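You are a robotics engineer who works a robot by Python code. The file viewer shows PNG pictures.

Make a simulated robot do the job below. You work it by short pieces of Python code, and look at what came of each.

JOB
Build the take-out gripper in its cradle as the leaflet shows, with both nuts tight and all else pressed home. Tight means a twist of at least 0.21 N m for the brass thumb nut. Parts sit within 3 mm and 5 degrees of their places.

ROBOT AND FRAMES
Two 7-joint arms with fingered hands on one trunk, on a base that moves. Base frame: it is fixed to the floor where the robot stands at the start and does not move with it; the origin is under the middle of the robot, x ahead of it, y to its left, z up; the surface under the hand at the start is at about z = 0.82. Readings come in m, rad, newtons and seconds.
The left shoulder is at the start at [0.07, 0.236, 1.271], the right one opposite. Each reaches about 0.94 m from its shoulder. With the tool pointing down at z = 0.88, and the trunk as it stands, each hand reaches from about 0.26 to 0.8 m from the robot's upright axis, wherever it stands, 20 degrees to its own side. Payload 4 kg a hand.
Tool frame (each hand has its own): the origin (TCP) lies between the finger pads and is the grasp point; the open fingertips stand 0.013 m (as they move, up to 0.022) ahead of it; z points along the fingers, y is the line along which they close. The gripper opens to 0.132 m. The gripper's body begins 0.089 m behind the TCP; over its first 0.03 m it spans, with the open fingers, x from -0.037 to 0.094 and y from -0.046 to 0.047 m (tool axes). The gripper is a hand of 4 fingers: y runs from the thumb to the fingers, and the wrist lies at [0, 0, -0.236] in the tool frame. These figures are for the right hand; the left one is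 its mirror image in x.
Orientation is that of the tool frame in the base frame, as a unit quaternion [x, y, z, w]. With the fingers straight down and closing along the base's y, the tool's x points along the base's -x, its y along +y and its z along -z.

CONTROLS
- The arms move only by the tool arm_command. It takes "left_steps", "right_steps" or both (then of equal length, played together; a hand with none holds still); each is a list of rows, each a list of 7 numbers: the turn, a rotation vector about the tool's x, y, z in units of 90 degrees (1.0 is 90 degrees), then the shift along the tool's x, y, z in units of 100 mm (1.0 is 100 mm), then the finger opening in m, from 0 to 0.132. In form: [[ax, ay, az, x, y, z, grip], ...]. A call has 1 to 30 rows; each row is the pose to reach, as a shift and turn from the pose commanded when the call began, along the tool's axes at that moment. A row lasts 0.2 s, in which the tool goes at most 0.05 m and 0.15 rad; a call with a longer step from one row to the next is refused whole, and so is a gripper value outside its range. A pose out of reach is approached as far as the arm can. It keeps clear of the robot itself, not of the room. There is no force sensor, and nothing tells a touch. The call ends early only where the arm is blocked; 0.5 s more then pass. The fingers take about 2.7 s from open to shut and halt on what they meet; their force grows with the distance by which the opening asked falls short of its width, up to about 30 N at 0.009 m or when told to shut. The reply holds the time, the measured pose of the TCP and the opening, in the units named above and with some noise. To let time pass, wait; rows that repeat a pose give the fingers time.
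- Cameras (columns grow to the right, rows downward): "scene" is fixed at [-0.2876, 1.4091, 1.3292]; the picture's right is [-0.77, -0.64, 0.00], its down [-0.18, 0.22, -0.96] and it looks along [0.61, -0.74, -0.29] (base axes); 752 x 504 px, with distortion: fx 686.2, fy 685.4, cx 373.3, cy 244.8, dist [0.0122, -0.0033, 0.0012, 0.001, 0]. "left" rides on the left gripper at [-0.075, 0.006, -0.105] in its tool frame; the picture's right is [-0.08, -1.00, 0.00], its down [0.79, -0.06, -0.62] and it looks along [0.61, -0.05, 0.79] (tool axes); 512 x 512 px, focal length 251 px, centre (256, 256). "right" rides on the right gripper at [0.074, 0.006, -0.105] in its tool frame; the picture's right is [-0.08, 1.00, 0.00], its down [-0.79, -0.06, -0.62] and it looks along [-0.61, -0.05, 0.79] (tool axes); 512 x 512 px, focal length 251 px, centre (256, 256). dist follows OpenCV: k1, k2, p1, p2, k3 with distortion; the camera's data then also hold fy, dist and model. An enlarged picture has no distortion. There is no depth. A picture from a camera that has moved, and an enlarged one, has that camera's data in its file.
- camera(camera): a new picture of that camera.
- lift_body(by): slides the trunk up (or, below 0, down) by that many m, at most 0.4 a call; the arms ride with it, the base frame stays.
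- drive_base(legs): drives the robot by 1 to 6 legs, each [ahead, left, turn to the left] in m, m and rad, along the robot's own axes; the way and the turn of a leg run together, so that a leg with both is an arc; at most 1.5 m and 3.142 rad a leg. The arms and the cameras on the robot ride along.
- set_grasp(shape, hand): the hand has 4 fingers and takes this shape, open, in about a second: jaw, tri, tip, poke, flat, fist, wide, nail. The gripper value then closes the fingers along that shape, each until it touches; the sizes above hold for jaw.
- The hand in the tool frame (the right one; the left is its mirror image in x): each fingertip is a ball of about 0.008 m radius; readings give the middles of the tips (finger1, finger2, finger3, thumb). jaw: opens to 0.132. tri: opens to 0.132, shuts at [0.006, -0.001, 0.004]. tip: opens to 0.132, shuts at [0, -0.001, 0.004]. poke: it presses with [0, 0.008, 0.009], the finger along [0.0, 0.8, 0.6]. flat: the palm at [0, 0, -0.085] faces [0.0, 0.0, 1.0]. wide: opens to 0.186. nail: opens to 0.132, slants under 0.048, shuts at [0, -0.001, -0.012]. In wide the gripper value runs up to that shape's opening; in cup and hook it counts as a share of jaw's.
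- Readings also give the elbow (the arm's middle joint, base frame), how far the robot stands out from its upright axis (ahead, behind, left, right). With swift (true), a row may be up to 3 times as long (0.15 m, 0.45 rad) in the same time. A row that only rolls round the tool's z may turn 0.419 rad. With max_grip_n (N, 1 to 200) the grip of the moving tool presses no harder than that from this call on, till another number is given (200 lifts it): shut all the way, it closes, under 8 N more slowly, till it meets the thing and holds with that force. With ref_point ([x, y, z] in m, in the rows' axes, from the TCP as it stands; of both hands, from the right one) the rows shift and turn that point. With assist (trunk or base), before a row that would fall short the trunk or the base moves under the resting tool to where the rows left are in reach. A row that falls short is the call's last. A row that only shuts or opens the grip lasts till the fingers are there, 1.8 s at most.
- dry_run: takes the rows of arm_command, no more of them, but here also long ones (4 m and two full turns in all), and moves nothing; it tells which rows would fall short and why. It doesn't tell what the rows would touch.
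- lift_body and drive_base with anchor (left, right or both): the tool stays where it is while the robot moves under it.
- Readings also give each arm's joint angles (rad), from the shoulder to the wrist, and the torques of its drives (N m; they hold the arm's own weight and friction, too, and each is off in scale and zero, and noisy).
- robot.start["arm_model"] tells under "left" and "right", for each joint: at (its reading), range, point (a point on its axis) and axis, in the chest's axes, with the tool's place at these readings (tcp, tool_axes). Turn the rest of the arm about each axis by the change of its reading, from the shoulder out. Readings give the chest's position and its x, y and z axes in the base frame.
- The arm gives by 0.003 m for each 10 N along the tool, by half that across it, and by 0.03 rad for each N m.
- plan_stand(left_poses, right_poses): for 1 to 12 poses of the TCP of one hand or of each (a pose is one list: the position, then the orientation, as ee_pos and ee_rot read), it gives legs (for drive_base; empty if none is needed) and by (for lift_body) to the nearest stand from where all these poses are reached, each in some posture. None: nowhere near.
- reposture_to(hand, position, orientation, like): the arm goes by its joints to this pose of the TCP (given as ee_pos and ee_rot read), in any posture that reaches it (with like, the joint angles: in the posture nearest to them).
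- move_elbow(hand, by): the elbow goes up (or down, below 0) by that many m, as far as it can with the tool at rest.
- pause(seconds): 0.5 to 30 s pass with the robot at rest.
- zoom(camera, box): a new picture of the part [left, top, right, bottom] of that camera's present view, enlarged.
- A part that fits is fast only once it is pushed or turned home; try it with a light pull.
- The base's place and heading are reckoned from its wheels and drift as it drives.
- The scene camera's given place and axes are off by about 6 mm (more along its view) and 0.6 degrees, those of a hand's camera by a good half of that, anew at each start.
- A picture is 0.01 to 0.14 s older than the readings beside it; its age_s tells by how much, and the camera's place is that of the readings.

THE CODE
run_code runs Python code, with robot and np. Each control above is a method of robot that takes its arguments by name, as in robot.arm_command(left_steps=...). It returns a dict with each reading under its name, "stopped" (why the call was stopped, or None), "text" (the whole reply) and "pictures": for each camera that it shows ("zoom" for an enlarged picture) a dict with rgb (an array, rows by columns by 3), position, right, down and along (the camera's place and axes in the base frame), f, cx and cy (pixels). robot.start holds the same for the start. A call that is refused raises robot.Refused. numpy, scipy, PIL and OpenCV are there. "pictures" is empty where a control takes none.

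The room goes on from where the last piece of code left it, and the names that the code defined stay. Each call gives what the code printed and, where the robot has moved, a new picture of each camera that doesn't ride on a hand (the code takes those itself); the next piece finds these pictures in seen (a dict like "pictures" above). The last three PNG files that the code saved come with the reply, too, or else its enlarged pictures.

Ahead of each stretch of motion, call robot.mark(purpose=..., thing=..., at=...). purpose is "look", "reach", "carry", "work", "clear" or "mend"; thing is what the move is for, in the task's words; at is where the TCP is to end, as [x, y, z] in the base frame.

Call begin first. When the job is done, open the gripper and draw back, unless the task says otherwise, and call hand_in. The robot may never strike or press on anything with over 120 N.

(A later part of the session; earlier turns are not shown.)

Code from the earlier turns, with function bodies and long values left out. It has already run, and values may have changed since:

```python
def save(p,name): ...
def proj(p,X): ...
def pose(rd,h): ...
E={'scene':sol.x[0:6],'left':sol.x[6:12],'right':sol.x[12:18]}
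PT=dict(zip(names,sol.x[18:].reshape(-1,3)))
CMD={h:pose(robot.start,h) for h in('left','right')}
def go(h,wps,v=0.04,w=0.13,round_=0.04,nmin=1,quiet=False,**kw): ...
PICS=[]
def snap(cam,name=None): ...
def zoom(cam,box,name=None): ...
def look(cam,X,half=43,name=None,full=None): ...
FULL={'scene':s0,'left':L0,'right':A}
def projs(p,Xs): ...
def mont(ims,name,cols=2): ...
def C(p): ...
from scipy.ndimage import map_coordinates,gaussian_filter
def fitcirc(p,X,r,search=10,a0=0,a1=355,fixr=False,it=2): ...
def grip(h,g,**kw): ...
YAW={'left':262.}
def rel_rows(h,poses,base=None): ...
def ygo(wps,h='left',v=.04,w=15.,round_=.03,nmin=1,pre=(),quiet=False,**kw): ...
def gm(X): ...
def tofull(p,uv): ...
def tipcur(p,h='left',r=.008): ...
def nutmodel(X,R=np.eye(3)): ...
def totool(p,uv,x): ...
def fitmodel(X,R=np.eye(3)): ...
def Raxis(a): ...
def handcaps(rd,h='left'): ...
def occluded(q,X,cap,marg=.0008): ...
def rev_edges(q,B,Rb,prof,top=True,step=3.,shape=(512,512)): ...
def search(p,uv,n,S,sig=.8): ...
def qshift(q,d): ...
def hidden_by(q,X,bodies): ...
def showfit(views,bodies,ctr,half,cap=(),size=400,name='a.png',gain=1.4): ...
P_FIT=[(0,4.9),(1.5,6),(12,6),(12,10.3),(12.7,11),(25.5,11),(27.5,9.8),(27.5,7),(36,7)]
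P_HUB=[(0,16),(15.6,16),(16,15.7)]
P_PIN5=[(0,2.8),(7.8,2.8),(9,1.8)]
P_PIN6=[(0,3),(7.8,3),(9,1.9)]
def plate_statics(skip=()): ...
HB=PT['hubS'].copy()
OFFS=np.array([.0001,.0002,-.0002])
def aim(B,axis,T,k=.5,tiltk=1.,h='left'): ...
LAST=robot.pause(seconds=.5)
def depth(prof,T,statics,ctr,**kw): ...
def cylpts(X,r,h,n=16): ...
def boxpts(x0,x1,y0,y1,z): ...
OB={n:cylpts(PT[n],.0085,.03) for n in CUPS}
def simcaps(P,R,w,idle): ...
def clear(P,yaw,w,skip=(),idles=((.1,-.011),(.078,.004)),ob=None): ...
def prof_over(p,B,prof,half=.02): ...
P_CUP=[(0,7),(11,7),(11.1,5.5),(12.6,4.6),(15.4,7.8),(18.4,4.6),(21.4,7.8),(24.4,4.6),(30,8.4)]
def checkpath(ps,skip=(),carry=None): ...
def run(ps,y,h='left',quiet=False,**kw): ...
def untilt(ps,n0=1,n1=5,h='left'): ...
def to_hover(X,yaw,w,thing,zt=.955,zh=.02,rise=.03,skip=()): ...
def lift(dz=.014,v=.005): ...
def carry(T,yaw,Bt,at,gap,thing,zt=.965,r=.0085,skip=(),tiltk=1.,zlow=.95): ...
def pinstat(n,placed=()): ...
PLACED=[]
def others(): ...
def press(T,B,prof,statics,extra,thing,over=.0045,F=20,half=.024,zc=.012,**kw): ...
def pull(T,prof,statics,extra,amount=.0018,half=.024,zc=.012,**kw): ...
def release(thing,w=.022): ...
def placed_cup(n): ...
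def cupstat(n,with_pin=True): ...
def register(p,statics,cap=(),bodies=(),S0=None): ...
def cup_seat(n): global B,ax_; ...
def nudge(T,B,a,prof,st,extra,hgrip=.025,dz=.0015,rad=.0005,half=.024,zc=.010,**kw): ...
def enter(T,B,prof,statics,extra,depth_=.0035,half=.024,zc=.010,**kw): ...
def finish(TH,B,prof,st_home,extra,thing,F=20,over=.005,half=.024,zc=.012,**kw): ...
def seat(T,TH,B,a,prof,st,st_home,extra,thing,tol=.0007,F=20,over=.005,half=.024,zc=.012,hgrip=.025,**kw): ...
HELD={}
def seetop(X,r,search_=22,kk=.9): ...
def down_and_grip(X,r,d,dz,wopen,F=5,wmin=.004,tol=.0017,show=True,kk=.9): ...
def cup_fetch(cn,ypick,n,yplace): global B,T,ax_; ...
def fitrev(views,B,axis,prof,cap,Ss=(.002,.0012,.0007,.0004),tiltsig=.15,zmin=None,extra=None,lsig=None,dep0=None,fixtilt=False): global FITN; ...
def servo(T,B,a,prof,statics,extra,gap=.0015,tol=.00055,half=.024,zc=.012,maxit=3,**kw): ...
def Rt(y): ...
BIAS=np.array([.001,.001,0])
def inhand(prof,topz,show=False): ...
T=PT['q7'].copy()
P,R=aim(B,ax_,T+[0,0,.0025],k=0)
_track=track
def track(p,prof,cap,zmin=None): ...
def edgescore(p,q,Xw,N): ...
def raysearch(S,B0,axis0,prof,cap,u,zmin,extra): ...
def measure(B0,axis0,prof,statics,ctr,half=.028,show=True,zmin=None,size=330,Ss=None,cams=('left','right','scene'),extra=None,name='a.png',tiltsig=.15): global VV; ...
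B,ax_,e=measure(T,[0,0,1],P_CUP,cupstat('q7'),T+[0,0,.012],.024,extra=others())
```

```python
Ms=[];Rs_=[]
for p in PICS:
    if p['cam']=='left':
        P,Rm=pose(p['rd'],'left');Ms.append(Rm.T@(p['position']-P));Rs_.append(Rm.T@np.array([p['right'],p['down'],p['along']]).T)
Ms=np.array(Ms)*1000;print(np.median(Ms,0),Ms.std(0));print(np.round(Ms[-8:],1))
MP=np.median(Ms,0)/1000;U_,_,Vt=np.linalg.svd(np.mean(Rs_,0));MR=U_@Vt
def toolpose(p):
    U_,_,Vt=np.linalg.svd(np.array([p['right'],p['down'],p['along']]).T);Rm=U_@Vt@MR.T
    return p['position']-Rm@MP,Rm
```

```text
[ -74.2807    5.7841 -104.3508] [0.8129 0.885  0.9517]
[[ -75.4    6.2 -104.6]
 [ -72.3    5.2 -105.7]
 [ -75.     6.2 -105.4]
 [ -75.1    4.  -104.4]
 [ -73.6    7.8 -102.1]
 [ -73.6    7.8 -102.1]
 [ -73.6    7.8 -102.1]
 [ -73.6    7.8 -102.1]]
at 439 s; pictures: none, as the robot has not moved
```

```python
import inspect
for k in range(3):
    p=snap('left');z=zoom('left',[130,85,370,325]);print(np.round(p['position']*1000,2),np.round(z['position']*1000,2),np.round(toolpose(z)[0]*1000,2),np.round(p['along'],4))
print(np.round(pose(LAST,'left')[0]*1000,2),np.round(CMD['left'][0]*1000,2))
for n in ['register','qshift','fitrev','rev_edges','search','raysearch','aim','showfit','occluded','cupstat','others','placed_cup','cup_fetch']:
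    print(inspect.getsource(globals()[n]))
```

```text
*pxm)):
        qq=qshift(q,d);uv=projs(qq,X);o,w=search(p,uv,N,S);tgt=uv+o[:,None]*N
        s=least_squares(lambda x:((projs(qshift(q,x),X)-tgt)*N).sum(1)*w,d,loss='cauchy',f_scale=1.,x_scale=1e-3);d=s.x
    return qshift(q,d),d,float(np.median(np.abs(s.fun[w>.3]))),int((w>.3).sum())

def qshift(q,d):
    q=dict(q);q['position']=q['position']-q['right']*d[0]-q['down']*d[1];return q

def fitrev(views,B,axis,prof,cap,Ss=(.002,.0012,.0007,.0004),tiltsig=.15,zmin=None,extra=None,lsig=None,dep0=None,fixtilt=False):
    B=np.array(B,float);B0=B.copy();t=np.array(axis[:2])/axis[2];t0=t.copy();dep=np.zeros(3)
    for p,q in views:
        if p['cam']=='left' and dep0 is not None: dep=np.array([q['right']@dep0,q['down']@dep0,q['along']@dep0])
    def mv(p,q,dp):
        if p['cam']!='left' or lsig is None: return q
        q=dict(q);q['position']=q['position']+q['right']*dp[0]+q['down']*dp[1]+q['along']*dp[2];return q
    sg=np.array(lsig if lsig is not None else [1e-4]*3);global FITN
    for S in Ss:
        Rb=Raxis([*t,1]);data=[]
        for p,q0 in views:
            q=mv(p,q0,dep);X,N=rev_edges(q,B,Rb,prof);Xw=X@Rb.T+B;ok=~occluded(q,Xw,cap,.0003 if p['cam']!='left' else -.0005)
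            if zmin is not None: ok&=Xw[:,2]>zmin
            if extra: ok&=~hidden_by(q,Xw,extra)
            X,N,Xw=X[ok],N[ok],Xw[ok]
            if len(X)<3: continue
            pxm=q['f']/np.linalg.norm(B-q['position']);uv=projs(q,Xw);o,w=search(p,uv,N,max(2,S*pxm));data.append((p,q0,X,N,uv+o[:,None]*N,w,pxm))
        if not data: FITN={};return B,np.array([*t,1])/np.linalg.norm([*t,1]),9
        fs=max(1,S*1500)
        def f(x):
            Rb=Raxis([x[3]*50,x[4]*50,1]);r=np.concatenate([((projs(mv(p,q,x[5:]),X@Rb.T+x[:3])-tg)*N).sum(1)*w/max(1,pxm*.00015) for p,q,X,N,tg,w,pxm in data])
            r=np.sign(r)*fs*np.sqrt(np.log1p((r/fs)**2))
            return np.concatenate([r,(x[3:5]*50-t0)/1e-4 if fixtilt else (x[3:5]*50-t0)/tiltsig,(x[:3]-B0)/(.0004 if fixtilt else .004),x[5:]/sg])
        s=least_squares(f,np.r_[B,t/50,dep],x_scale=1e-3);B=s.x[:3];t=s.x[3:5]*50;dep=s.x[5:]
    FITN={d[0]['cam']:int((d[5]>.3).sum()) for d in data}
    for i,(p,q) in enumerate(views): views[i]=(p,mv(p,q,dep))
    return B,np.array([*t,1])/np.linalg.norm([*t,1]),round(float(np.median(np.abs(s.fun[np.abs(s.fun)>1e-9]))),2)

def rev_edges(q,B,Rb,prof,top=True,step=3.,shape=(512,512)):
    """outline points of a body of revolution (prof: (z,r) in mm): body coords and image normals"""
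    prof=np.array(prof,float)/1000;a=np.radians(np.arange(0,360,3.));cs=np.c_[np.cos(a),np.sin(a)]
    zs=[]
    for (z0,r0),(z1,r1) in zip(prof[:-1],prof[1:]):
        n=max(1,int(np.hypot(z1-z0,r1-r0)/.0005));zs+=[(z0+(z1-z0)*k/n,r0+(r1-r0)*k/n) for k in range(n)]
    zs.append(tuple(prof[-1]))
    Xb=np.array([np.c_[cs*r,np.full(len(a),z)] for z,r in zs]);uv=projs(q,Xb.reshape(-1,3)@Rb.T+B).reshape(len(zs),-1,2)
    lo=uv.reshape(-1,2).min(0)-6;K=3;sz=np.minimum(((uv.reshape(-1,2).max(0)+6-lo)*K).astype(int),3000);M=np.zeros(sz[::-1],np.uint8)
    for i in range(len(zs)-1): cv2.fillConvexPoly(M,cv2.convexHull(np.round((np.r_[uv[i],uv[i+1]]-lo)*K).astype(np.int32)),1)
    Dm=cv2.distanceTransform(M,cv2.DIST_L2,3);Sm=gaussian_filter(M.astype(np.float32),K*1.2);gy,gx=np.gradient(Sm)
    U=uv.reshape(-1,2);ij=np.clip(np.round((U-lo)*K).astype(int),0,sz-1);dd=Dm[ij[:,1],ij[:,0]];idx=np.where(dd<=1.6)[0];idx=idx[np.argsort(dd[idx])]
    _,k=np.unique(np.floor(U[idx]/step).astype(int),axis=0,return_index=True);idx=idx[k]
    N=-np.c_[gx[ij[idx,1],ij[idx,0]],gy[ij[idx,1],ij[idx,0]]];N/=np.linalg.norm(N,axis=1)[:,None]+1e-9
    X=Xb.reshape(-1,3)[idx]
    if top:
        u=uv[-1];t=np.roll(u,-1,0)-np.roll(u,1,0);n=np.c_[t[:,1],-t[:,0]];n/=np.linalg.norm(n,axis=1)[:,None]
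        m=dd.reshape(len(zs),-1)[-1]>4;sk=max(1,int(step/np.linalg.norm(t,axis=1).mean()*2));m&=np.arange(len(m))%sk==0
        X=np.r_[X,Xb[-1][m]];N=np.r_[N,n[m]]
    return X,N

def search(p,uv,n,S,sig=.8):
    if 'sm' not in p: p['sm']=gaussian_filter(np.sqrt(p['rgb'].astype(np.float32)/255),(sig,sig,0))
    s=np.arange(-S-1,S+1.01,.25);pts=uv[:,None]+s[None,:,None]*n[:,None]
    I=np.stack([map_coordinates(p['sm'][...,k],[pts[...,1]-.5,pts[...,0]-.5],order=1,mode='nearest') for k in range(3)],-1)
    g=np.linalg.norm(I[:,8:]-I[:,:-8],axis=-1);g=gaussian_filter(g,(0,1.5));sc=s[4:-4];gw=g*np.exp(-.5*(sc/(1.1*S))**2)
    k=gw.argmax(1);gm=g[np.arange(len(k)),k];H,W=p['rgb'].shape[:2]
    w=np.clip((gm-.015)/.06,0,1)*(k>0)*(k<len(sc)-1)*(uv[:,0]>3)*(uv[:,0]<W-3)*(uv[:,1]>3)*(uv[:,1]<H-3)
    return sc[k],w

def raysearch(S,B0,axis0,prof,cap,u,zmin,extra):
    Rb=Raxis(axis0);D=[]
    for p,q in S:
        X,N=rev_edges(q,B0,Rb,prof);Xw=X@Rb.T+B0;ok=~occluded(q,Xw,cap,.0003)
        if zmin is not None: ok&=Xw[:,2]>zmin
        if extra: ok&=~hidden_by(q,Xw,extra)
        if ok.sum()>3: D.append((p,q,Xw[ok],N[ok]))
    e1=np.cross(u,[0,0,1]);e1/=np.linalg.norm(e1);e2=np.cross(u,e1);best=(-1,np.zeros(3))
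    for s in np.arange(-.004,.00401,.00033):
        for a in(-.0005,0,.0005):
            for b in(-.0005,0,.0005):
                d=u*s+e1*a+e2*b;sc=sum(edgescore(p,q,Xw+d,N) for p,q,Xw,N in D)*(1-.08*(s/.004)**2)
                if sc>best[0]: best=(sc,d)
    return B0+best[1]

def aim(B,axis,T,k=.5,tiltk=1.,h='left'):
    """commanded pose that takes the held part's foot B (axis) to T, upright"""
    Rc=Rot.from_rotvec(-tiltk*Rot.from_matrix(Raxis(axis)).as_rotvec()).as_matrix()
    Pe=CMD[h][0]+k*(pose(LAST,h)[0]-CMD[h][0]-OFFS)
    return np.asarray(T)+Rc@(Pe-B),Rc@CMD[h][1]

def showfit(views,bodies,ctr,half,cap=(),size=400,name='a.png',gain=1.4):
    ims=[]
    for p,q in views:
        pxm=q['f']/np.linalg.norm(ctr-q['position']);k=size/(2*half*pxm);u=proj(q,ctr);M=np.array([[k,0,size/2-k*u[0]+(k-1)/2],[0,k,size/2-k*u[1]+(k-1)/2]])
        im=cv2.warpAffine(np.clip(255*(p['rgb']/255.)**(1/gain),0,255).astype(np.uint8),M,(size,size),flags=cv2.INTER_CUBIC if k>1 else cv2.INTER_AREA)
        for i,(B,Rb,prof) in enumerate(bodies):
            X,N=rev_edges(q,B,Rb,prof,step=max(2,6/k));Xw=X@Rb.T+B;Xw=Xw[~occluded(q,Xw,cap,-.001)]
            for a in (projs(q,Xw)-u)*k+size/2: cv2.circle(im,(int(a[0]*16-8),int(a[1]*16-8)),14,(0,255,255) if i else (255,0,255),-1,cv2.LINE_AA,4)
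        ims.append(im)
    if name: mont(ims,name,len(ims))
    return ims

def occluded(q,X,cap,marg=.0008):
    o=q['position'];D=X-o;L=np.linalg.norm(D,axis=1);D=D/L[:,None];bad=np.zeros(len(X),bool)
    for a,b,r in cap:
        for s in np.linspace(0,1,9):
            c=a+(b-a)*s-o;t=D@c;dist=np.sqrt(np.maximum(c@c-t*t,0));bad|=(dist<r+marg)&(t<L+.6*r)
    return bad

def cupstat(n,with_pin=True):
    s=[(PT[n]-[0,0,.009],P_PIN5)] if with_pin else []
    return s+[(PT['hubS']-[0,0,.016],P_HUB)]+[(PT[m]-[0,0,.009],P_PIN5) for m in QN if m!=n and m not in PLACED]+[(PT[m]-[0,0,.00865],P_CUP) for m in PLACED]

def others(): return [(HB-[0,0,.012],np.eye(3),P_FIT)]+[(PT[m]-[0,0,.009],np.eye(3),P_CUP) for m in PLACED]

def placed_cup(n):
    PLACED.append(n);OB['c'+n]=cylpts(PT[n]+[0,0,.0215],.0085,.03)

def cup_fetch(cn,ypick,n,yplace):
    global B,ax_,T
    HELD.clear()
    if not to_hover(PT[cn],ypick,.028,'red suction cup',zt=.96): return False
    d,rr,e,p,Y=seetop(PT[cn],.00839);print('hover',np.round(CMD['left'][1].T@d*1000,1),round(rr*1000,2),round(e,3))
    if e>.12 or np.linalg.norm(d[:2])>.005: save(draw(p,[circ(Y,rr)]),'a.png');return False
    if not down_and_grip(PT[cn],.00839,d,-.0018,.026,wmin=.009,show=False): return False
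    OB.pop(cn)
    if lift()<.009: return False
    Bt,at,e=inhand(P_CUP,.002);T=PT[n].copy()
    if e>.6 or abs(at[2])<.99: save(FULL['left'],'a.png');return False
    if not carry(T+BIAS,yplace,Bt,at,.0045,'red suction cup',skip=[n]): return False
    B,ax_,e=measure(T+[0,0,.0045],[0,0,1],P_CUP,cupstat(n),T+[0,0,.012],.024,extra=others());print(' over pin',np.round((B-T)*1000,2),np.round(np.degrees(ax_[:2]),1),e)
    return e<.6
at 439 s; pictures: 1053_zoom.png, 1055_zoom.png, 1057_zoom.png
```

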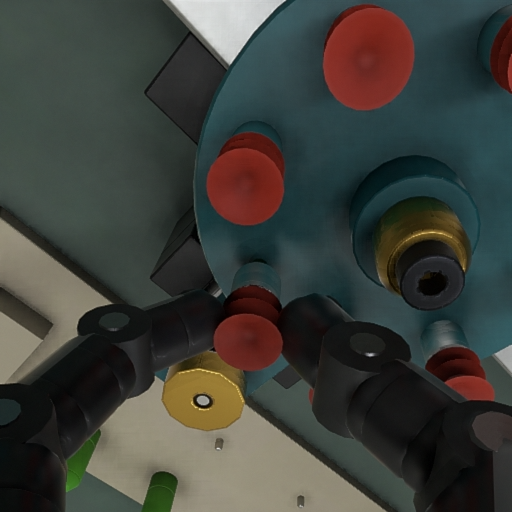

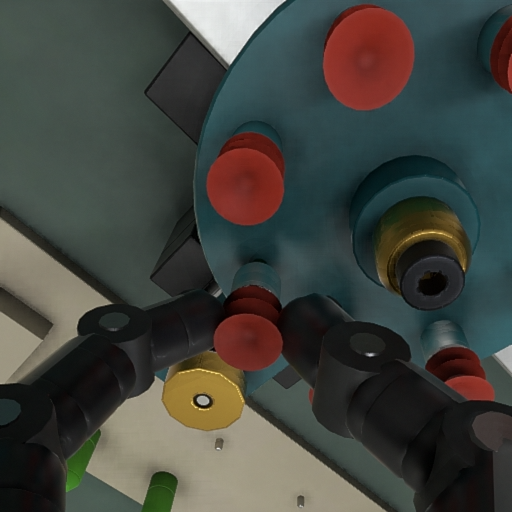

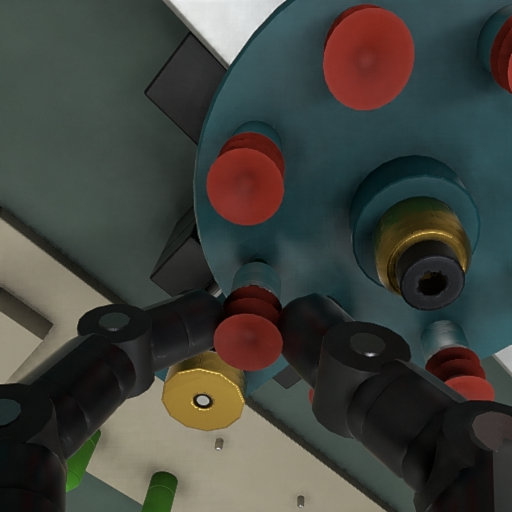

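```python
for k in range(3):
    p=snap('left');z=zoom('left',[130,85,370,325]);print(np.round(p['position']*1000,2),np.round(z['position']*1000,2),np.round(toolpose(z)[0]*1000,2),np.round(p['along'],4))
print(np.round(pose(LAST,'left')[0]*1000,2),np.round(CMD['left'][0]*1000,2))
print(E,MP,MR,OFFS)
save(p,'a.png')
```

```text
[ 411.1   87.8 1028.9] [ 411.1   87.8 1028.9] [468.57 134.66 924.3 ] [ 0.4727  0.3916 -0.7895]
[ 411.1   87.8 1028.9] [ 411.1   87.8 1028.9] [468.57 134.66 924.3 ] [ 0.4727  0.3916 -0.7895]
[ 411.1   87.8 1028.9] [ 411.1   87.8 1028.9] [468.57 134.66 924.3 ] [ 0.4727  0.3916 -0.7895]
[466.6 135.9 926.4] [467.1  134.9  926.15]
{'scene': array([ 0.0091,  0.0144, -0.0028, -0.0005, -0.0018, -0.0008]), 'left': array([ 0.0025,  0.0053,  0.0009,  0.0037,  0.0014, -0.0035]), 'right': array([-0.0027, -0.0041,  0.0011,  0.0011, -0.0007, -0.0033])} [-0.0743  0.0058 -0.1044] [[-0.0772  0.7849  0.6148]
 [-0.997  -0.0607 -0.0478]
 [-0.0002 -0.6167  0.7872]] [ 0.0001  0.0002 -0.0002]
at 439 s; pictures: a.png
```

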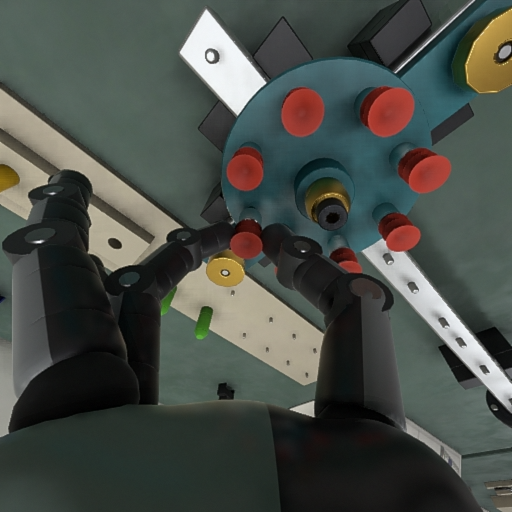

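```python
SRC={}
def patch(n,pairs,src=None):
    s=src or SRC.get(n) or inspect.getsource(globals()[n])
    for a,b in pairs:
        assert a in s,(n,a);s=s.replace(a,b)
    SRC[n]=s;exec(s,globals())
s=inspect.getsource(_track).replace('def track(','def _track(')
patch('_track',[("pose(LAST,'left')","toolpose(p)")],s)
patch('track',[("pose(LAST,'left')","toolpose(p)")])
patch('seetop',[("pose(LAST,'left')","toolpose(p)")])
patch('handcaps',[("P,Rm=pose(rd,h);","P,Rm=toolpose(FULL['left']) if h=='left' and FULL['left']['t']==rd['t'] else pose(rd,h);")])
patch('inhand',[("pose(LAST,'left')","toolpose(FULL['left'])")])
patch('measure',[("pose(LAST,'left')","toolpose(FULL['left'])")])
print(HELD)
Bt,at,e=inhand(P_CUP,.002,show=True)
B,ax_,e=measure(T+[0,0,.001],[0,0,1],P_CUP,cupstat('q7'),T+[0,0,.012],.024,extra=others());print(' over pin',np.round((B-T)*1000,2),np.round(np.degrees(ax_[:2]),1),e)
```

```text
{'Bt': array([0.0016, 0.0008, 0.0302]), 'at': array([-0.0159,  0.0634, -0.9979]), 's': 0.8188796043395996}
in hand: foot [ 0.9 -1.3 28. ] tilt [-0.9  3.7] score 0.82
  reg l[-2.1  1.4] r[-1.1 -0.1] s[-0.9 -0.1] [181, 119, 15] [-0.6 -1.1  2.9] s0.84 over pin [-0.44  0.09  0.99] [-0.7 -0.7] 0.27
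at 439 s; pictures: b.png, a.png
```

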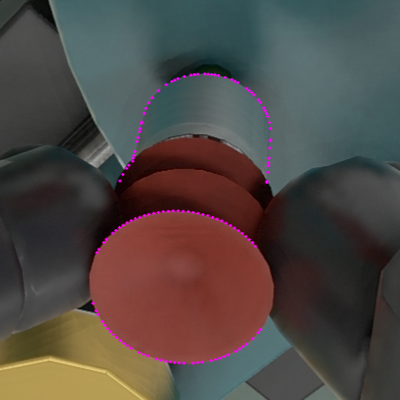

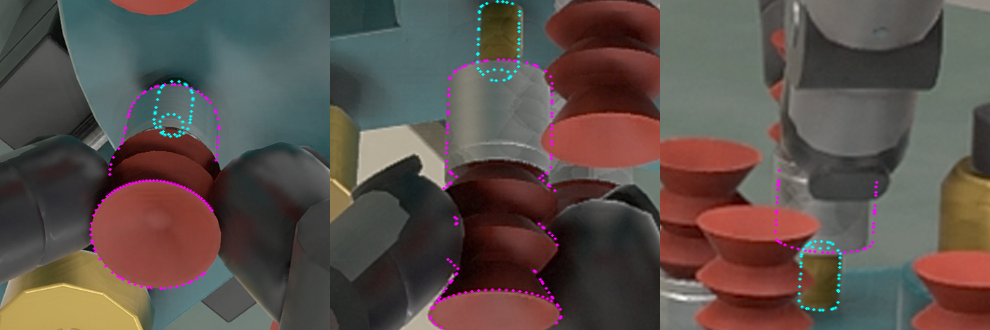

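```python
robot.mark(purpose='carry',thing='red suction cup',at=[float(v) for v in CMD['left'][0]-[0,0,.0095]])
B,ax_,ok=enter(PT['q7'],B,P_CUP,cupstat('q7'),others());print(ok)
if ok:
    B,ax_,s=finish(PT['q7']-[0,0,.00865],B,P_CUP,cupstat('q7',False),others(),'red suction cup');print(s)
```

```text
reg l[-0.7  3. ] r[-1.1 -0.3] s[-0.9 -0. ] [191, 103, 14] [-0.1 -0.5  1.5] s0.89 entered [-0.36 -0.17 -3.92] [ 0.6 -0.4] 0.28
t=439.9 left P=[0.4687 0.1357 0.9207] yaw=-140.1 dP=[ 1.5  0.8 -1. ] dR=[0.18 0.18 0.08] w=0.0120 stop=None
True
t=441.7 left P=[0.4671 0.1353 0.9163] yaw=-140.1 dP=[-0.1  0.4  4.4] dR=[ 0.15 -0.07  0.04] w=0.0119 stop=None
  reg l[-1.6  1.7] r[-1.1 -0.2] s[-1.  -0.1] [182, 104, 12] [ 0.  -0.3  1.4] s0.72 pressed [-0.42  0.18 -0.06] [-0.6 -1. ] 0.26 tq [17.15, -2.15, 6.43, -1.23]
t=443.1 left P=[0.4682 0.1348 0.9178] yaw=-140.1 dP=[ 1.  -0.1 -2. ] dR=[0.22 0.07 0.04] w=0.0114 stop=None
  reg l[-0.7  2.2] r[-0.8  0.2] s[-0.8 -0.3] [168, 77, 11] [-0.1 -0.1  0.2] s0.80 pulled [-0.07  0.24  0.  ] [-0.6 -0.8] 0.23 tq [24.34, -1.09, 10.64, -1.44]
home
at 443 s; pictures: scene, a.png
```

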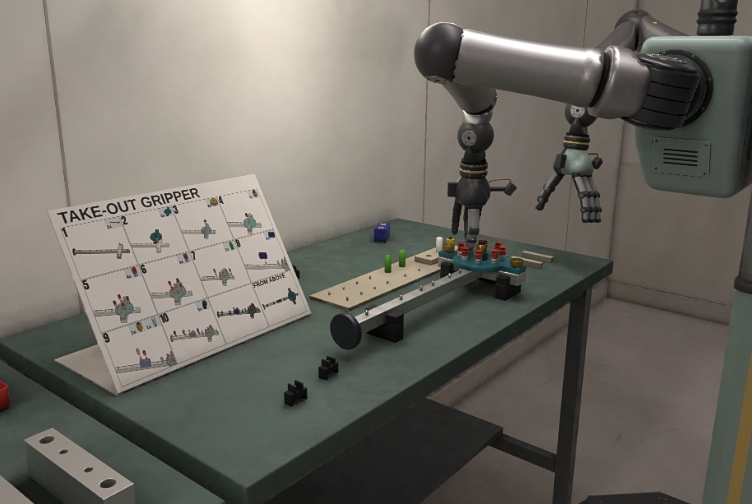

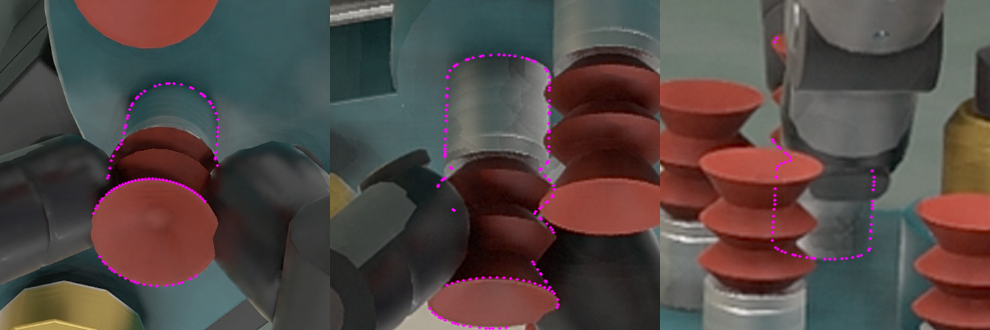

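```python
print(list(OB.keys()));print({k:np.round(v,4) for k,v in PT.items() if not k.startswith('c') and not k.startswith('q')});print(P_PIN6,P_PIN5,P_FIT,P_HUB)
P_GREEN=[(0,8),(32,8),(39.5,4.6)]
FULL['scene']=snap('scene');FULL['right']=snap('right')
V=[]
for c in('scene','right','left'):
    p=look(c,PT['green1']+[0,.027,-.02],43);V.append((p,C(p)))
showfit(V,[(PT['green1']-[0,0,.0395],np.eye(3),P_GREEN),(PT['green2']-[0,0,.0395],np.eye(3),P_GREEN)],PT['green1']+[0,.027,-.02],.045,size=450)
OB['cq7']=cylpts(PT['q7']+[0,0,.0215],.0085,.03)
for y in range(60,271,15):
    print(y,clear(PT['green1']-[0,0,.009],y,.028,skip=['green1']),clear(PT['green2']-[0,0,.009],y,.028,skip=['green2','green1']),clear(PT['pin7']+[0,0,.021],y,.026,skip=['pin7']),clear(PT['pin6']+[0,0,.021],y,.026,skip=['pin6']))
```

```text
['green1', 'green2', 'white', 'yellow', 'holder', 'nutF', 'nutN', 'fitting', 'plate', 'q0', 'q1', 'q2', 'q3', 'q4', 'q5', 'q6', 'q7', 'pin1', 'pin2', 'pin3', 'pin4', 'pin5', 'pin6', 'pin7', 'beam', 'flange', 'cradle', 'cq0', 'cq6', 'cq4', 'cq2', 'cq1', 'cq3', 'cq5']
{'studF': array([0.5108, 0.1519, 0.9024]), 'studFb': array([0.5108, 0.1514, 0.8767]), 'studN': array([0.3408, 0.1519, 0.9025]), 'studNb': array([0.3402, 0.1509, 0.8769]), 'pin1': array([0.4268, 0.5408, 0.8852]), 'pin2': array([0.4265, 0.4415, 0.8851]), 'pin3': array([0.4261, 0.3769, 0.8851]), 'pin4': array([0.426 , 0.337 , 0.8851]), 'pin5': array([0.426 , 0.2772, 0.8851]), 'pin6': array([0.426 , 0.2376, 0.8852]), 'nutA': array([0.5985, 0.1318, 0.8428]), 'nutB': array([0.5889, 0.1835, 0.8428]), 'fit': array([0.6106, 0.0821, 0.8654]), 'white': array([0.6105, 0.037 , 0.8771]), 'yellow': array([ 0.6102, -0.0129,  0.8667]), 'green1': array([0.6356, 0.1567, 0.8675]), 'green2': array([0.6357, 0.2116, 0.8674]), 'blkw':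 array([ 0.8473, -0.0384,  0.8576]), 'blky': array([ 0.8289, -0.0052,  0.8576]), 'holeF': array([ 0.5108, -0.0979,  0.8449]), 'hub': array([ 0.4257, -0.0977,  0.8614]), 'holeN': array([ 0.3407, -0.0978,  0.8449]), 'pp0': array([ 0.4673, -0.0803,  0.8539]), 'pp7': array([ 0.467 , -0.1146,  0.8539]), 'pp1': array([ 0.4429, -0.056 ,  0.8539]), 'pp6': array([ 0.4427, -0.1389,  0.8539]), 'pp2': array([ 0.4087, -0.0562,  0.854 ]), 'pp3': array([ 0.3845, -0.0804,  0.8539]), 'pp4': array([ 0.3841, -0.1149,  0.8539]), 'pp5': array([ 0.4082, -0.1391,  0.8539]), 'holeN2': array([0.3375, 0.1062, 0.9346]), 'holeF2': array([0.5076, 0.1057, 0.935 ]), 'pin7': array([0.4255, 0.0671, 0.8853]), 'hubS': array([0.4254, 0.1513, 0.9043])}
[(0, 3), (7.8, 3), (9, 1.9)] [(0, 2.8), (7.8, 2.8), (9, 1.8)] [(0, 4.9), (1.5, 6), (12, 6), (12, 10.3), (12.7, 11), (25.5, 11), (27.5, 9.8), (27.5, 7), (36, 7)] [(0, 16), (15.6, 16), (16, 15.7)]
Traceback (most recent call last):
  File "code135", line 10, in <module>
    print(y,clear(PT['green1']-[0,0,.009],y,.028,skip=['green1']),clear(PT['green2']-[0,0,.009],y,.028,skip=['green2','green1']),clear(PT['pin7']+[0,0,.021],y,.026,skip=['pin7']),clear(PT['pin6']+[0,0,.021],y,.026,skip=['pin6']))
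            ~~~~~^^^^^^^^^^^^^^^^^^^^^^^^^^^^^^^^^^^^^^^^^^^^^^^^
  File "code95", line 27, in clear
    cap=simcaps(np.array(P),R,w,idle)
  File "code95", line 22, in simcaps
    cap=handcaps(rd);rs=[8.3,10.8,11]*3+[10.3,13,14]
KeyError: 't'
at 443 s; pictures: a.png
```

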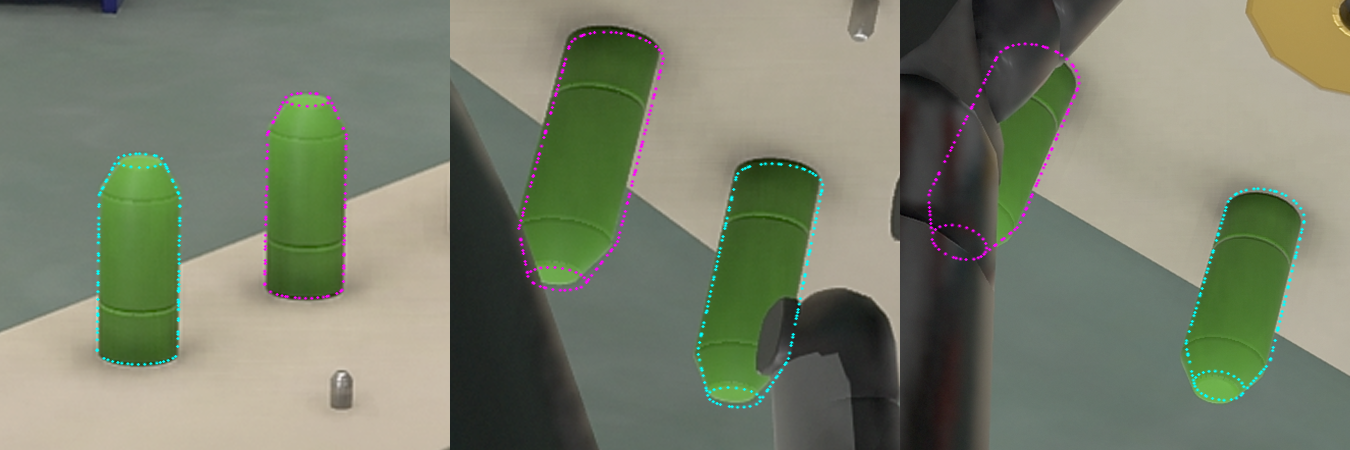

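```python
patch('handcaps',[("==rd['t']","==rd.get('t')")])
for y in range(60,271,15):
    print(y,clear(PT['green1']-[0,0,.009],y,.028,skip=['green1']),clear(PT['green2']-[0,0,.009],y,.028,skip=['green2','green1']),clear(PT['pin7']+[0,0,.021],y,.026,skip=['pin7']),clear(PT['pin6']+[0,0,.021],y,.026,skip=['pin6']))
print(LAST['left_joint angles'] if 'left_joint angles' in LAST else LAST.keys())
mont([look('scene',np.array([.745,.70,.93]),43)],'a.png')
zoom('scene',[60,170,320,400],'b.png');None
```

```text
60 (np.float64(19.7), 'plate:I') (np.float64(60.3), 'plate:I') (np.float64(-2.2), 'cq4:I') (np.float64(9.9), 'cq1:T')
75 (np.float64(11.4), 'plate:I') (np.float64(40.7), 'plate:I') (np.float64(15.1), 'cq4:I') (np.float64(17.4), 'plate:T')
90 (np.float64(13.2), 'plate:I') (np.float64(22.2), 'plate:I') (np.float64(18.4), 'beam:F') (np.float64(18.2), 'beam:F')
105 (np.float64(11.5), 'plate:I') (np.float64(19.4), 'plate:I') (np.float64(15.6), 'plate:T') (np.float64(16.4), 'cq3:I')
120 (np.float64(5.0), 'holder:I') (np.float64(18.8), 'plate:I') (np.float64(8.3), 'cq6:T') (np.float64(-1.0), 'cq3:I')
135 (np.float64(4.2), 'holder:I') (np.float64(22.2), 'plate:I') (np.float64(1.2), 'cq6:T') (np.float64(-6.9), 'cq3:I')
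150 (np.float64(4.2), 'holder:I') (np.float64(20.2), 'holder:I') (np.float64(-3.7), 'cq6:T') (np.float64(-7.7), 'cq2:F')
165 (np.float64(4.3), 'holder:I') (np.float64(19.3), 'holder:I') (np.float64(-3.8), 'cq6:T') (np.float64(-8.5), 'cq2:F')
180 (np.float64(3.6), 'white:I') (np.float64(19.7), 'holder:I') (np.float64(0.5), 'cq6:T') (np.float64(-1.7), 'cq1:F')
195 (np.float64(4.3), 'holder:I') (np.float64(19.1), 'holder:I') (np.float64(-3.6), 'cq5:T') (np.float64(-9.4), 'cq1:F')
210 (np.float64(12.3), 'green2:T') (np.float64(28.8), 'holder:I') (np.float64(-3.5), 'cq5:T') (np.float64(-7.6), 'cq1:F')
225 (np.float64(19.9), 'green2:T') (np.float64(47.7), 'holder:I') (np.float64(1.2), 'cq5:T') (np.float64(-6.4), 'cq0:I')
240 (np.float64(28.1), 'green2:T') (np.float64(68.5), 'holder:I') (np.float64(8.4), 'cq5:T') (np.float64(-0.7), 'cq0:I')
255 (np.float64(35.9), 'green2:T') (np.float64(72.8), 'plate:T') (np.float64(15.5), 'plate:T') (np.float64(16.8), 'cq0:I')
270 (np.float64(42.0), 'holder:T') (np.float64(63.7), 'plate:T') (np.float64(18.6), 'beam:T') (np.float64(18.3), 'beam:T')
[1.808, 0.592, -1.981, 2.028, -1.183, 0.023, 2.105]
at 443 s; pictures: a.png, b.png
```

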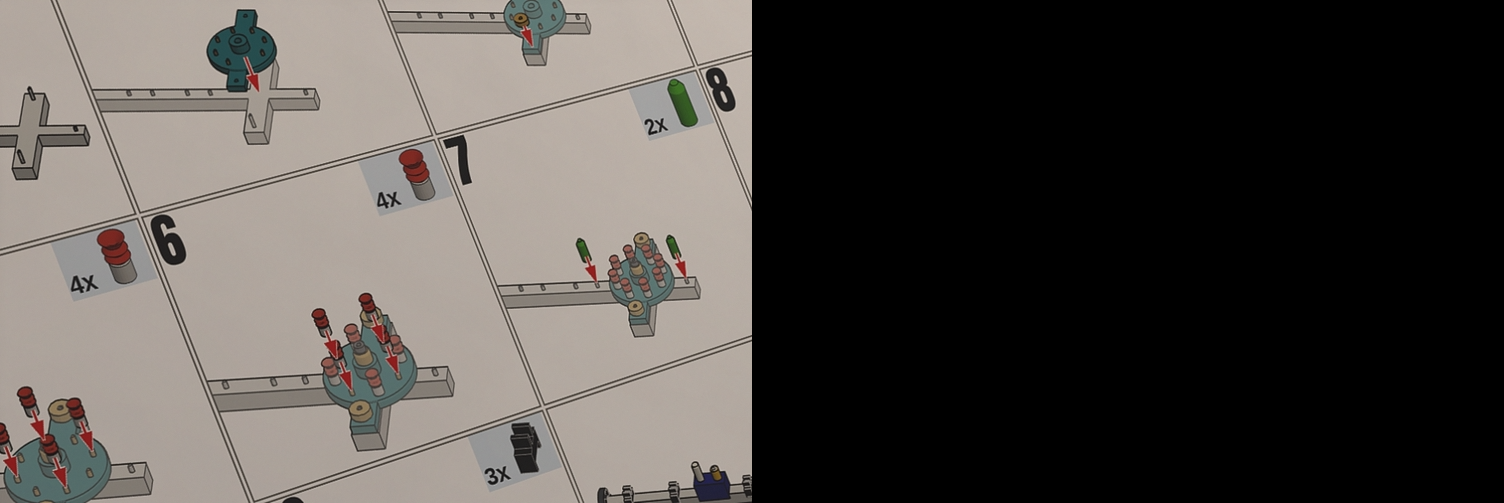

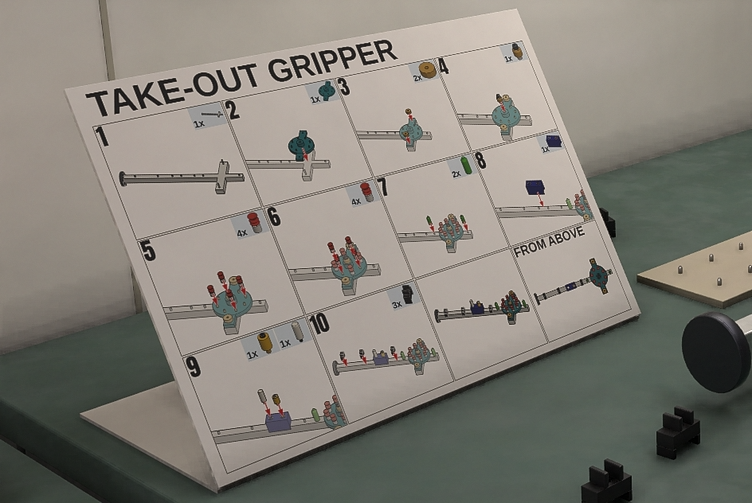

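```python
def bestP(p,h='left'):
    return .5*(CMD[h][0]+OFFS)+.25*pose(LAST,h)[0]+.25*toolpose(p)[0]
def seebody(X,prof,name='a.png',wz=.75,zmin=None):
    """top of an upright body relative to the TCP"""
    FULL['left']=snap('left');H=prof[-1][0]/1000;p=look('left',X-[0,0,H*.4],48);q=C(p);cap=handcaps(LAST);P,Rm=toolpose(p);dP=P-bestP(p)
    X=X+dP;V=[(p,q)];Bb,a,e=fitrev(V,X-[0,0,H],[0,0,1],prof,cap,Ss=(.003,.002,.001,.0005),tiltsig=.002,zmin=zmin)
    Y=Bb+a*H;o=q['position'];k=(X[2]-o[2])/(Y[2]-o[2]);Y2=o+(Y-o)*(1+(k-1)*wz)
    if name: showfit(V,[(Bb,Raxis(a),prof)],Bb+a*H/2,max(.022,H*.7),cap,400,name)
    print('top-TCP (tool)',np.round(Rm.T@(Y2-P)*1000,1),'free',np.round(Rm.T@(Y-P)*1000,1),'world',np.round(Y2-dP,4),e,FITN)
    return Y2-P,e
release('red suction cup');placed_cup('q7');HELD.clear()
ok=to_hover(PT['green1'],245,.028,'green pin',zt=.96,zh=.014)
d,e=seebody(PT['green1'],P_GREEN,'b.png')
FULL['right']=snap('right');mont([look('right',HB,60),look('scene',HB,43)],'a.png',2)
```

```text
open 0.0227
path (np.float64(8.9), 'green1:F', 10)
t=447.2 left P=[0.6355 0.1564 0.8811] yaw=-114.8 dP=[-0.1 -0.3 -0.4] dR=[0.1  0.06 0.19] w=0.0286 stop=None
top-TCP (tool) [ 1.2  0.4 13.5] free [ 0.6  0.4 12.6] world [0.6368 0.1577 0.8678] 0.47 {'left': 251}
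at 447 s; pictures: scene, b.png, a.png
```

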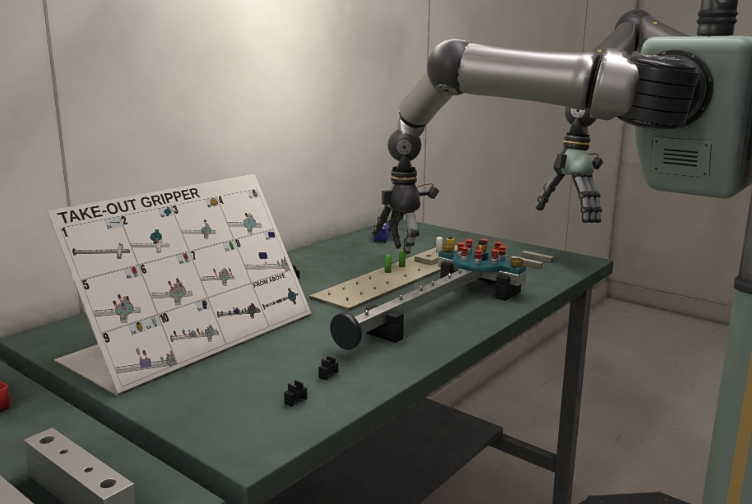

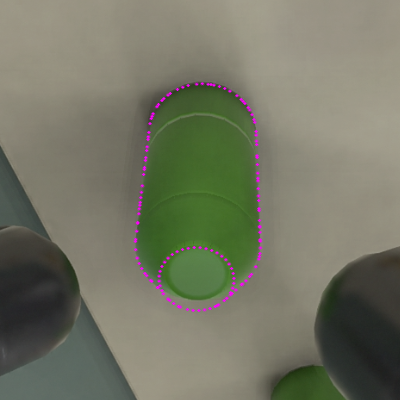

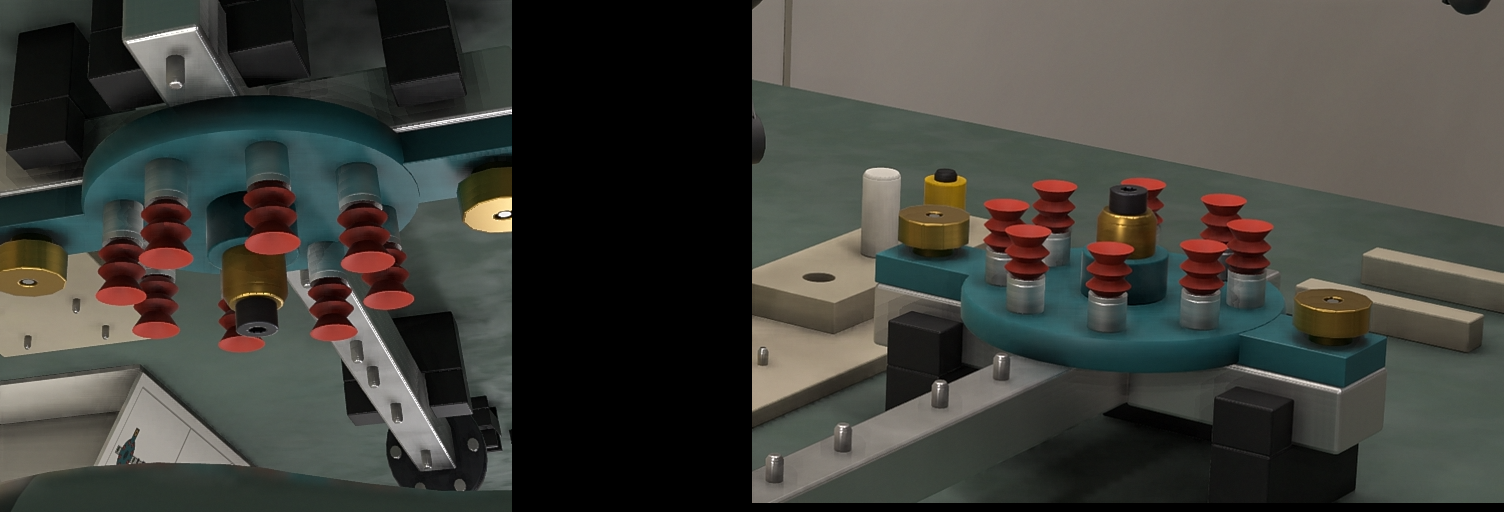

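```python
pl=look('left',PT['green1']-[0,0,.016],45);pr=look('right',PT['green1']+[0,.02,-.02],43);ps=look('scene',PT['green1']+[0,.027,-.02],43)
def up(p,X,half,size=600,gain=1.4):
    return showfit([(p,C(p))],[],X,half,size=size,name=None,gain=gain)[0]
mont([up(pl,PT['green1']-[0,0,.016],.02),up(pr,PT['green1']-[0,0,.018],.028),up(ps,PT['green1']-[0,0,.018],.028)],'a.png',3)
```

```text
at 447 s; pictures: a.png
```

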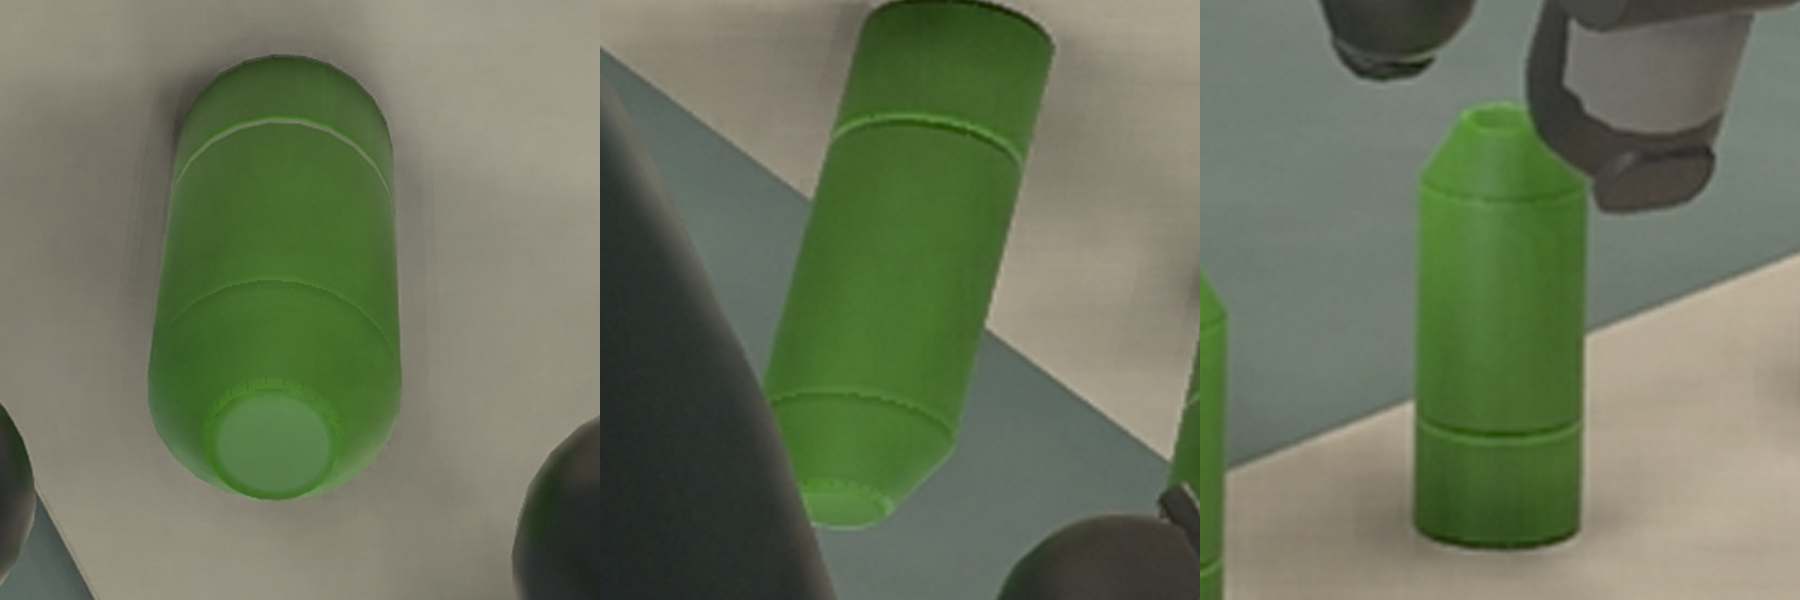

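```python
cap=handcaps(LAST)
for prof in([(0,8),(33,8),(39.3,4),(40,3.3)],[(0,8),(32,8),(39.3,4),(40,3.3)],[(0,8),(33,8),(39.5,3.8),(40,3.2)],[(0,8),(34,8),(39.5,3.8),(40,3.2)],[(0,8),(33,8),(39.5,3.7),(40,3.0)],[(0,8),(32.5,8),(39,3.8),(39.5,3.2)]):
    V=[(pl,C(pl))];Bb,a,e=fitrev(V,PT['green1']-[0,0,.0395],[0,0,1],prof,cap,Ss=(.003,.002,.001,.0005),tiltsig=.002);print(prof,np.round(Bb,4),np.round(np.degrees(a[:2]),1),e)
P_GREEN=[(0,8),(33,8),(39.5,3.8),(40,3.2)]
d,e=seebody(np.r_[PT['green1'][:2],.868],P_GREEN,'b.png')
```

```text
[(0, 8), (33, 8), (39.3, 4), (40, 3.3)] [0.6372 0.1571 0.8283] [0.2 0.1] 0.48
[(0, 8), (32, 8), (39.3, 4), (40, 3.3)] [0.6372 0.1571 0.8284] [0.2 0.1] 0.4
[(0, 8), (33, 8), (39.5, 3.8), (40, 3.2)] [0.6372 0.1571 0.8283] [0.3 0.2] 0.39
[(0, 8), (34, 8), (39.5, 3.8), (40, 3.2)] [0.6374 0.1577 0.8269] [ 0.1 -0.3] 0.41
[(0, 8), (33, 8), (39.5, 3.7), (40, 3.0)] [0.6372 0.1572 0.8282] [0.3 0.2] 0.36
[(0, 8), (32.5, 8), (39, 3.8), (39.5, 3.2)] [0.6371 0.1568 0.8292] [0.2 0.3] 0.52
top-TCP (tool) [ 0.6  0.4 13.3] free [ 0.7  0.4 13.3] world [0.6365 0.1572 0.868 ] 0.33 {'left': 259}
at 447 s; pictures: b.png
```

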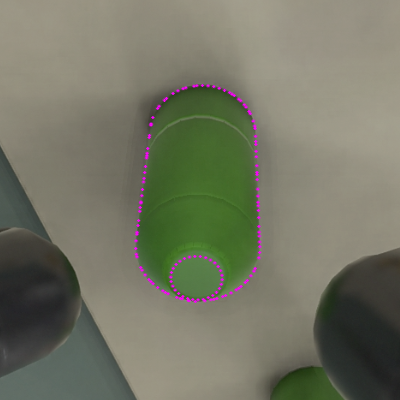

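```python
P_GREEN=[(0,8),(33,8),(39.5,3.7),(40,3.1)]
def grip_body(X,prof,d,dz,wopen,F=5,wmin=.011,tol=.0015):
    dP=pose(LAST,'left')[0]-CMD['left'][0]-OFFS
    Pg=CMD['left'][0]+.2*dP+d+[0,0,dz];y=YAW['left']
    ygo([(Pg+[0,0,.012],y,wopen),(Pg,y,wopen)],v=[.008,.005],quiet=True)
    d,e=seebody(X,prof,'a.png');dt=CMD['left'][1].T@d
    if e>.8 or abs(dt[0])>.004 or abs(dt[1])>.004: print('NOT GRIPPED');return False
    if abs(dt[0])>tol or abs(dt[1])>.0022: ygo([(CMD['left'][0]+[d[0]*.5,d[1]*.5,0],y,wopen)],v=.001,quiet=True)
    grip('left',0.0,max_grip_n=F,quiet=True);print('gripped',LAST['left_gripper_width'])
    return LAST['left_gripper_width']>wmin
def inhand2(prof,Bt0,show=True):
    FULL['left']=snap('left');P,Rm=toolpose(FULL['left']);H=prof[-1][0]/1000;B0=P+Rm@np.array(Bt0)
    p=look('left',B0+[0,0,H*.6],50);cap=handcaps(LAST);best=None
    for dx,dy,ty in((0,0,0),(0,-.001,.03),(0,.001,-.03),(.001,0,0),(-.001,0,0)):
        a0=Rm@np.array([0,ty,-1.]);Bb,a,e=fitrev([(p,C(p))],B0+Rm@[dx,dy,0],a0,prof,cap,Ss=(.002,.0012,.0007),tiltsig=.08)
        HELD['Bt']=Rm.T@(Bb-P);HELD['at']=Rm.T@a;_track(p,prof,cap)
        if best is None or HELD['s']>best['s']: best=dict(HELD)
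    HELD.update(best);Bt,at=HELD['Bt'],HELD['at']
    if show: showfit([(p,C(p))],[(P+Rm@Bt,Raxis(Rm@at),prof)],B0+[0,0,H/2],max(.02,H*.62),cap,400,'b.png')
    print('in hand: foot',np.round(Bt*1000,1),'tilt',np.round(np.degrees(at[:2]),1),'score %.2f'%HELD['s'])
    return Bt,at,1-HELD['s']
G1=np.r_[PT['green1'][:2],.868]
if grip_body(G1,P_GREEN,d,-.0095,.028):
    OB.pop('green1');robot.mark(purpose='carry',thing='green pin',at=[.4255,.067,.907]);print(lift(.014));Bt,at,e=inhand2(P_GREEN,[0,-.001,.0305])
```

```text
top-TCP (tool) [-0.1 -0.6 -9.6] free [-0.1 -0.6 -9.6] world [0.6359 0.1575 0.868 ] 0.39 {'left': 326}
gripped 0.0148
0.0135
in hand: foot [-0.  -1.7 31.2] tilt [0.8 1.8] score 0.74
at 452 s; pictures: scene, a.png, b.png
```

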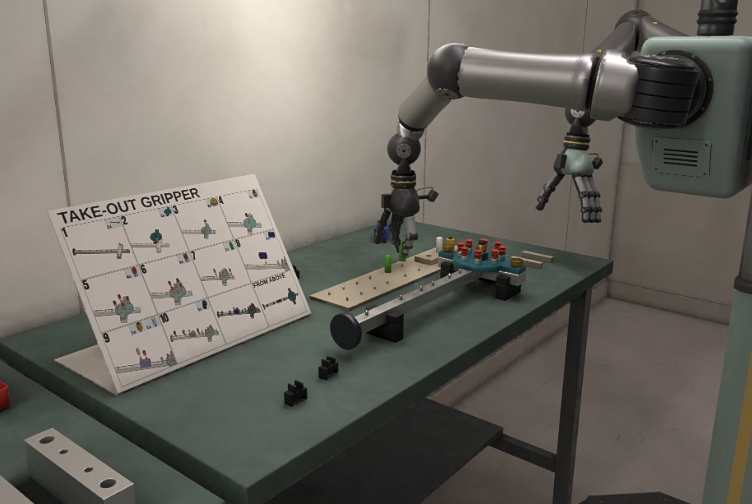

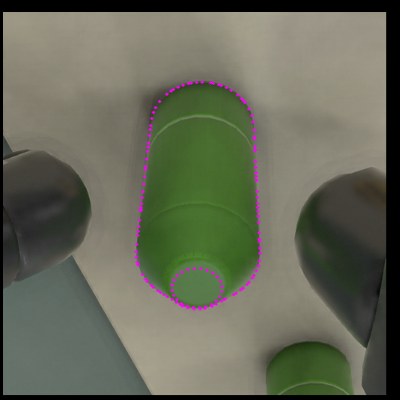

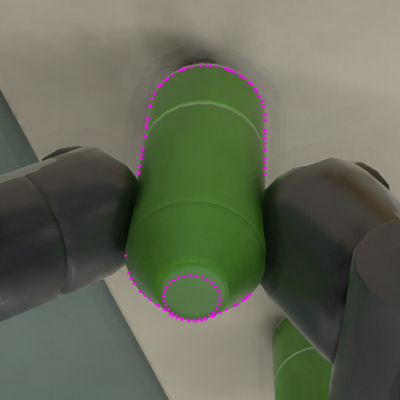

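```python
NUT=[(0,15),(13.5,15),(14.3,14.2)]
def beamstat(n,with_pin=True,near=()):
    s=[(PT[n]-[0,0,.009],P_PIN6)] if with_pin else []
    return s+[(PT[m]-[0,0,.009],P_PIN6) for m in near]+[(PT['hubS']-[0,0,.016],P_HUB)]+[(PT[m]-[0,0,.00865],P_CUP) for m in PLACED]
T=PT['pin7'].copy()
if carry(T+BIAS,245,Bt,at,.0045,'green pin',skip=['pin7'],zt=.955,zlow=.94):
    B,ax_,e=measure(T+[0,0,.0045],[0,0,1],P_GREEN,beamstat('pin7'),T+[0,0,.015],.03,extra=others());print(' over pin',np.round((B-T)*1000,2),np.round(np.degrees(ax_[:2]),1),e)
```

```text
path (np.float64(13.7), 'beam:part', 13)
t=455.3 left P=[0.4283 0.0663 0.9214] yaw=-114.9 dP=[ 1.4 -0.9  0.2] dR=[-0.08  0.18  0.09] w=0.0135 stop=None
  reg l[-0.9  0.4] r[-1.1 -0.1] s[-1.  -0.1] [253, 130, 30] [-0.6 -0.9  0.8] s0.67 over pin [-0.33 -1.25  5.65] [ 0.4 -0.1] 0.42
at 455 s; pictures: scene, a.png
```

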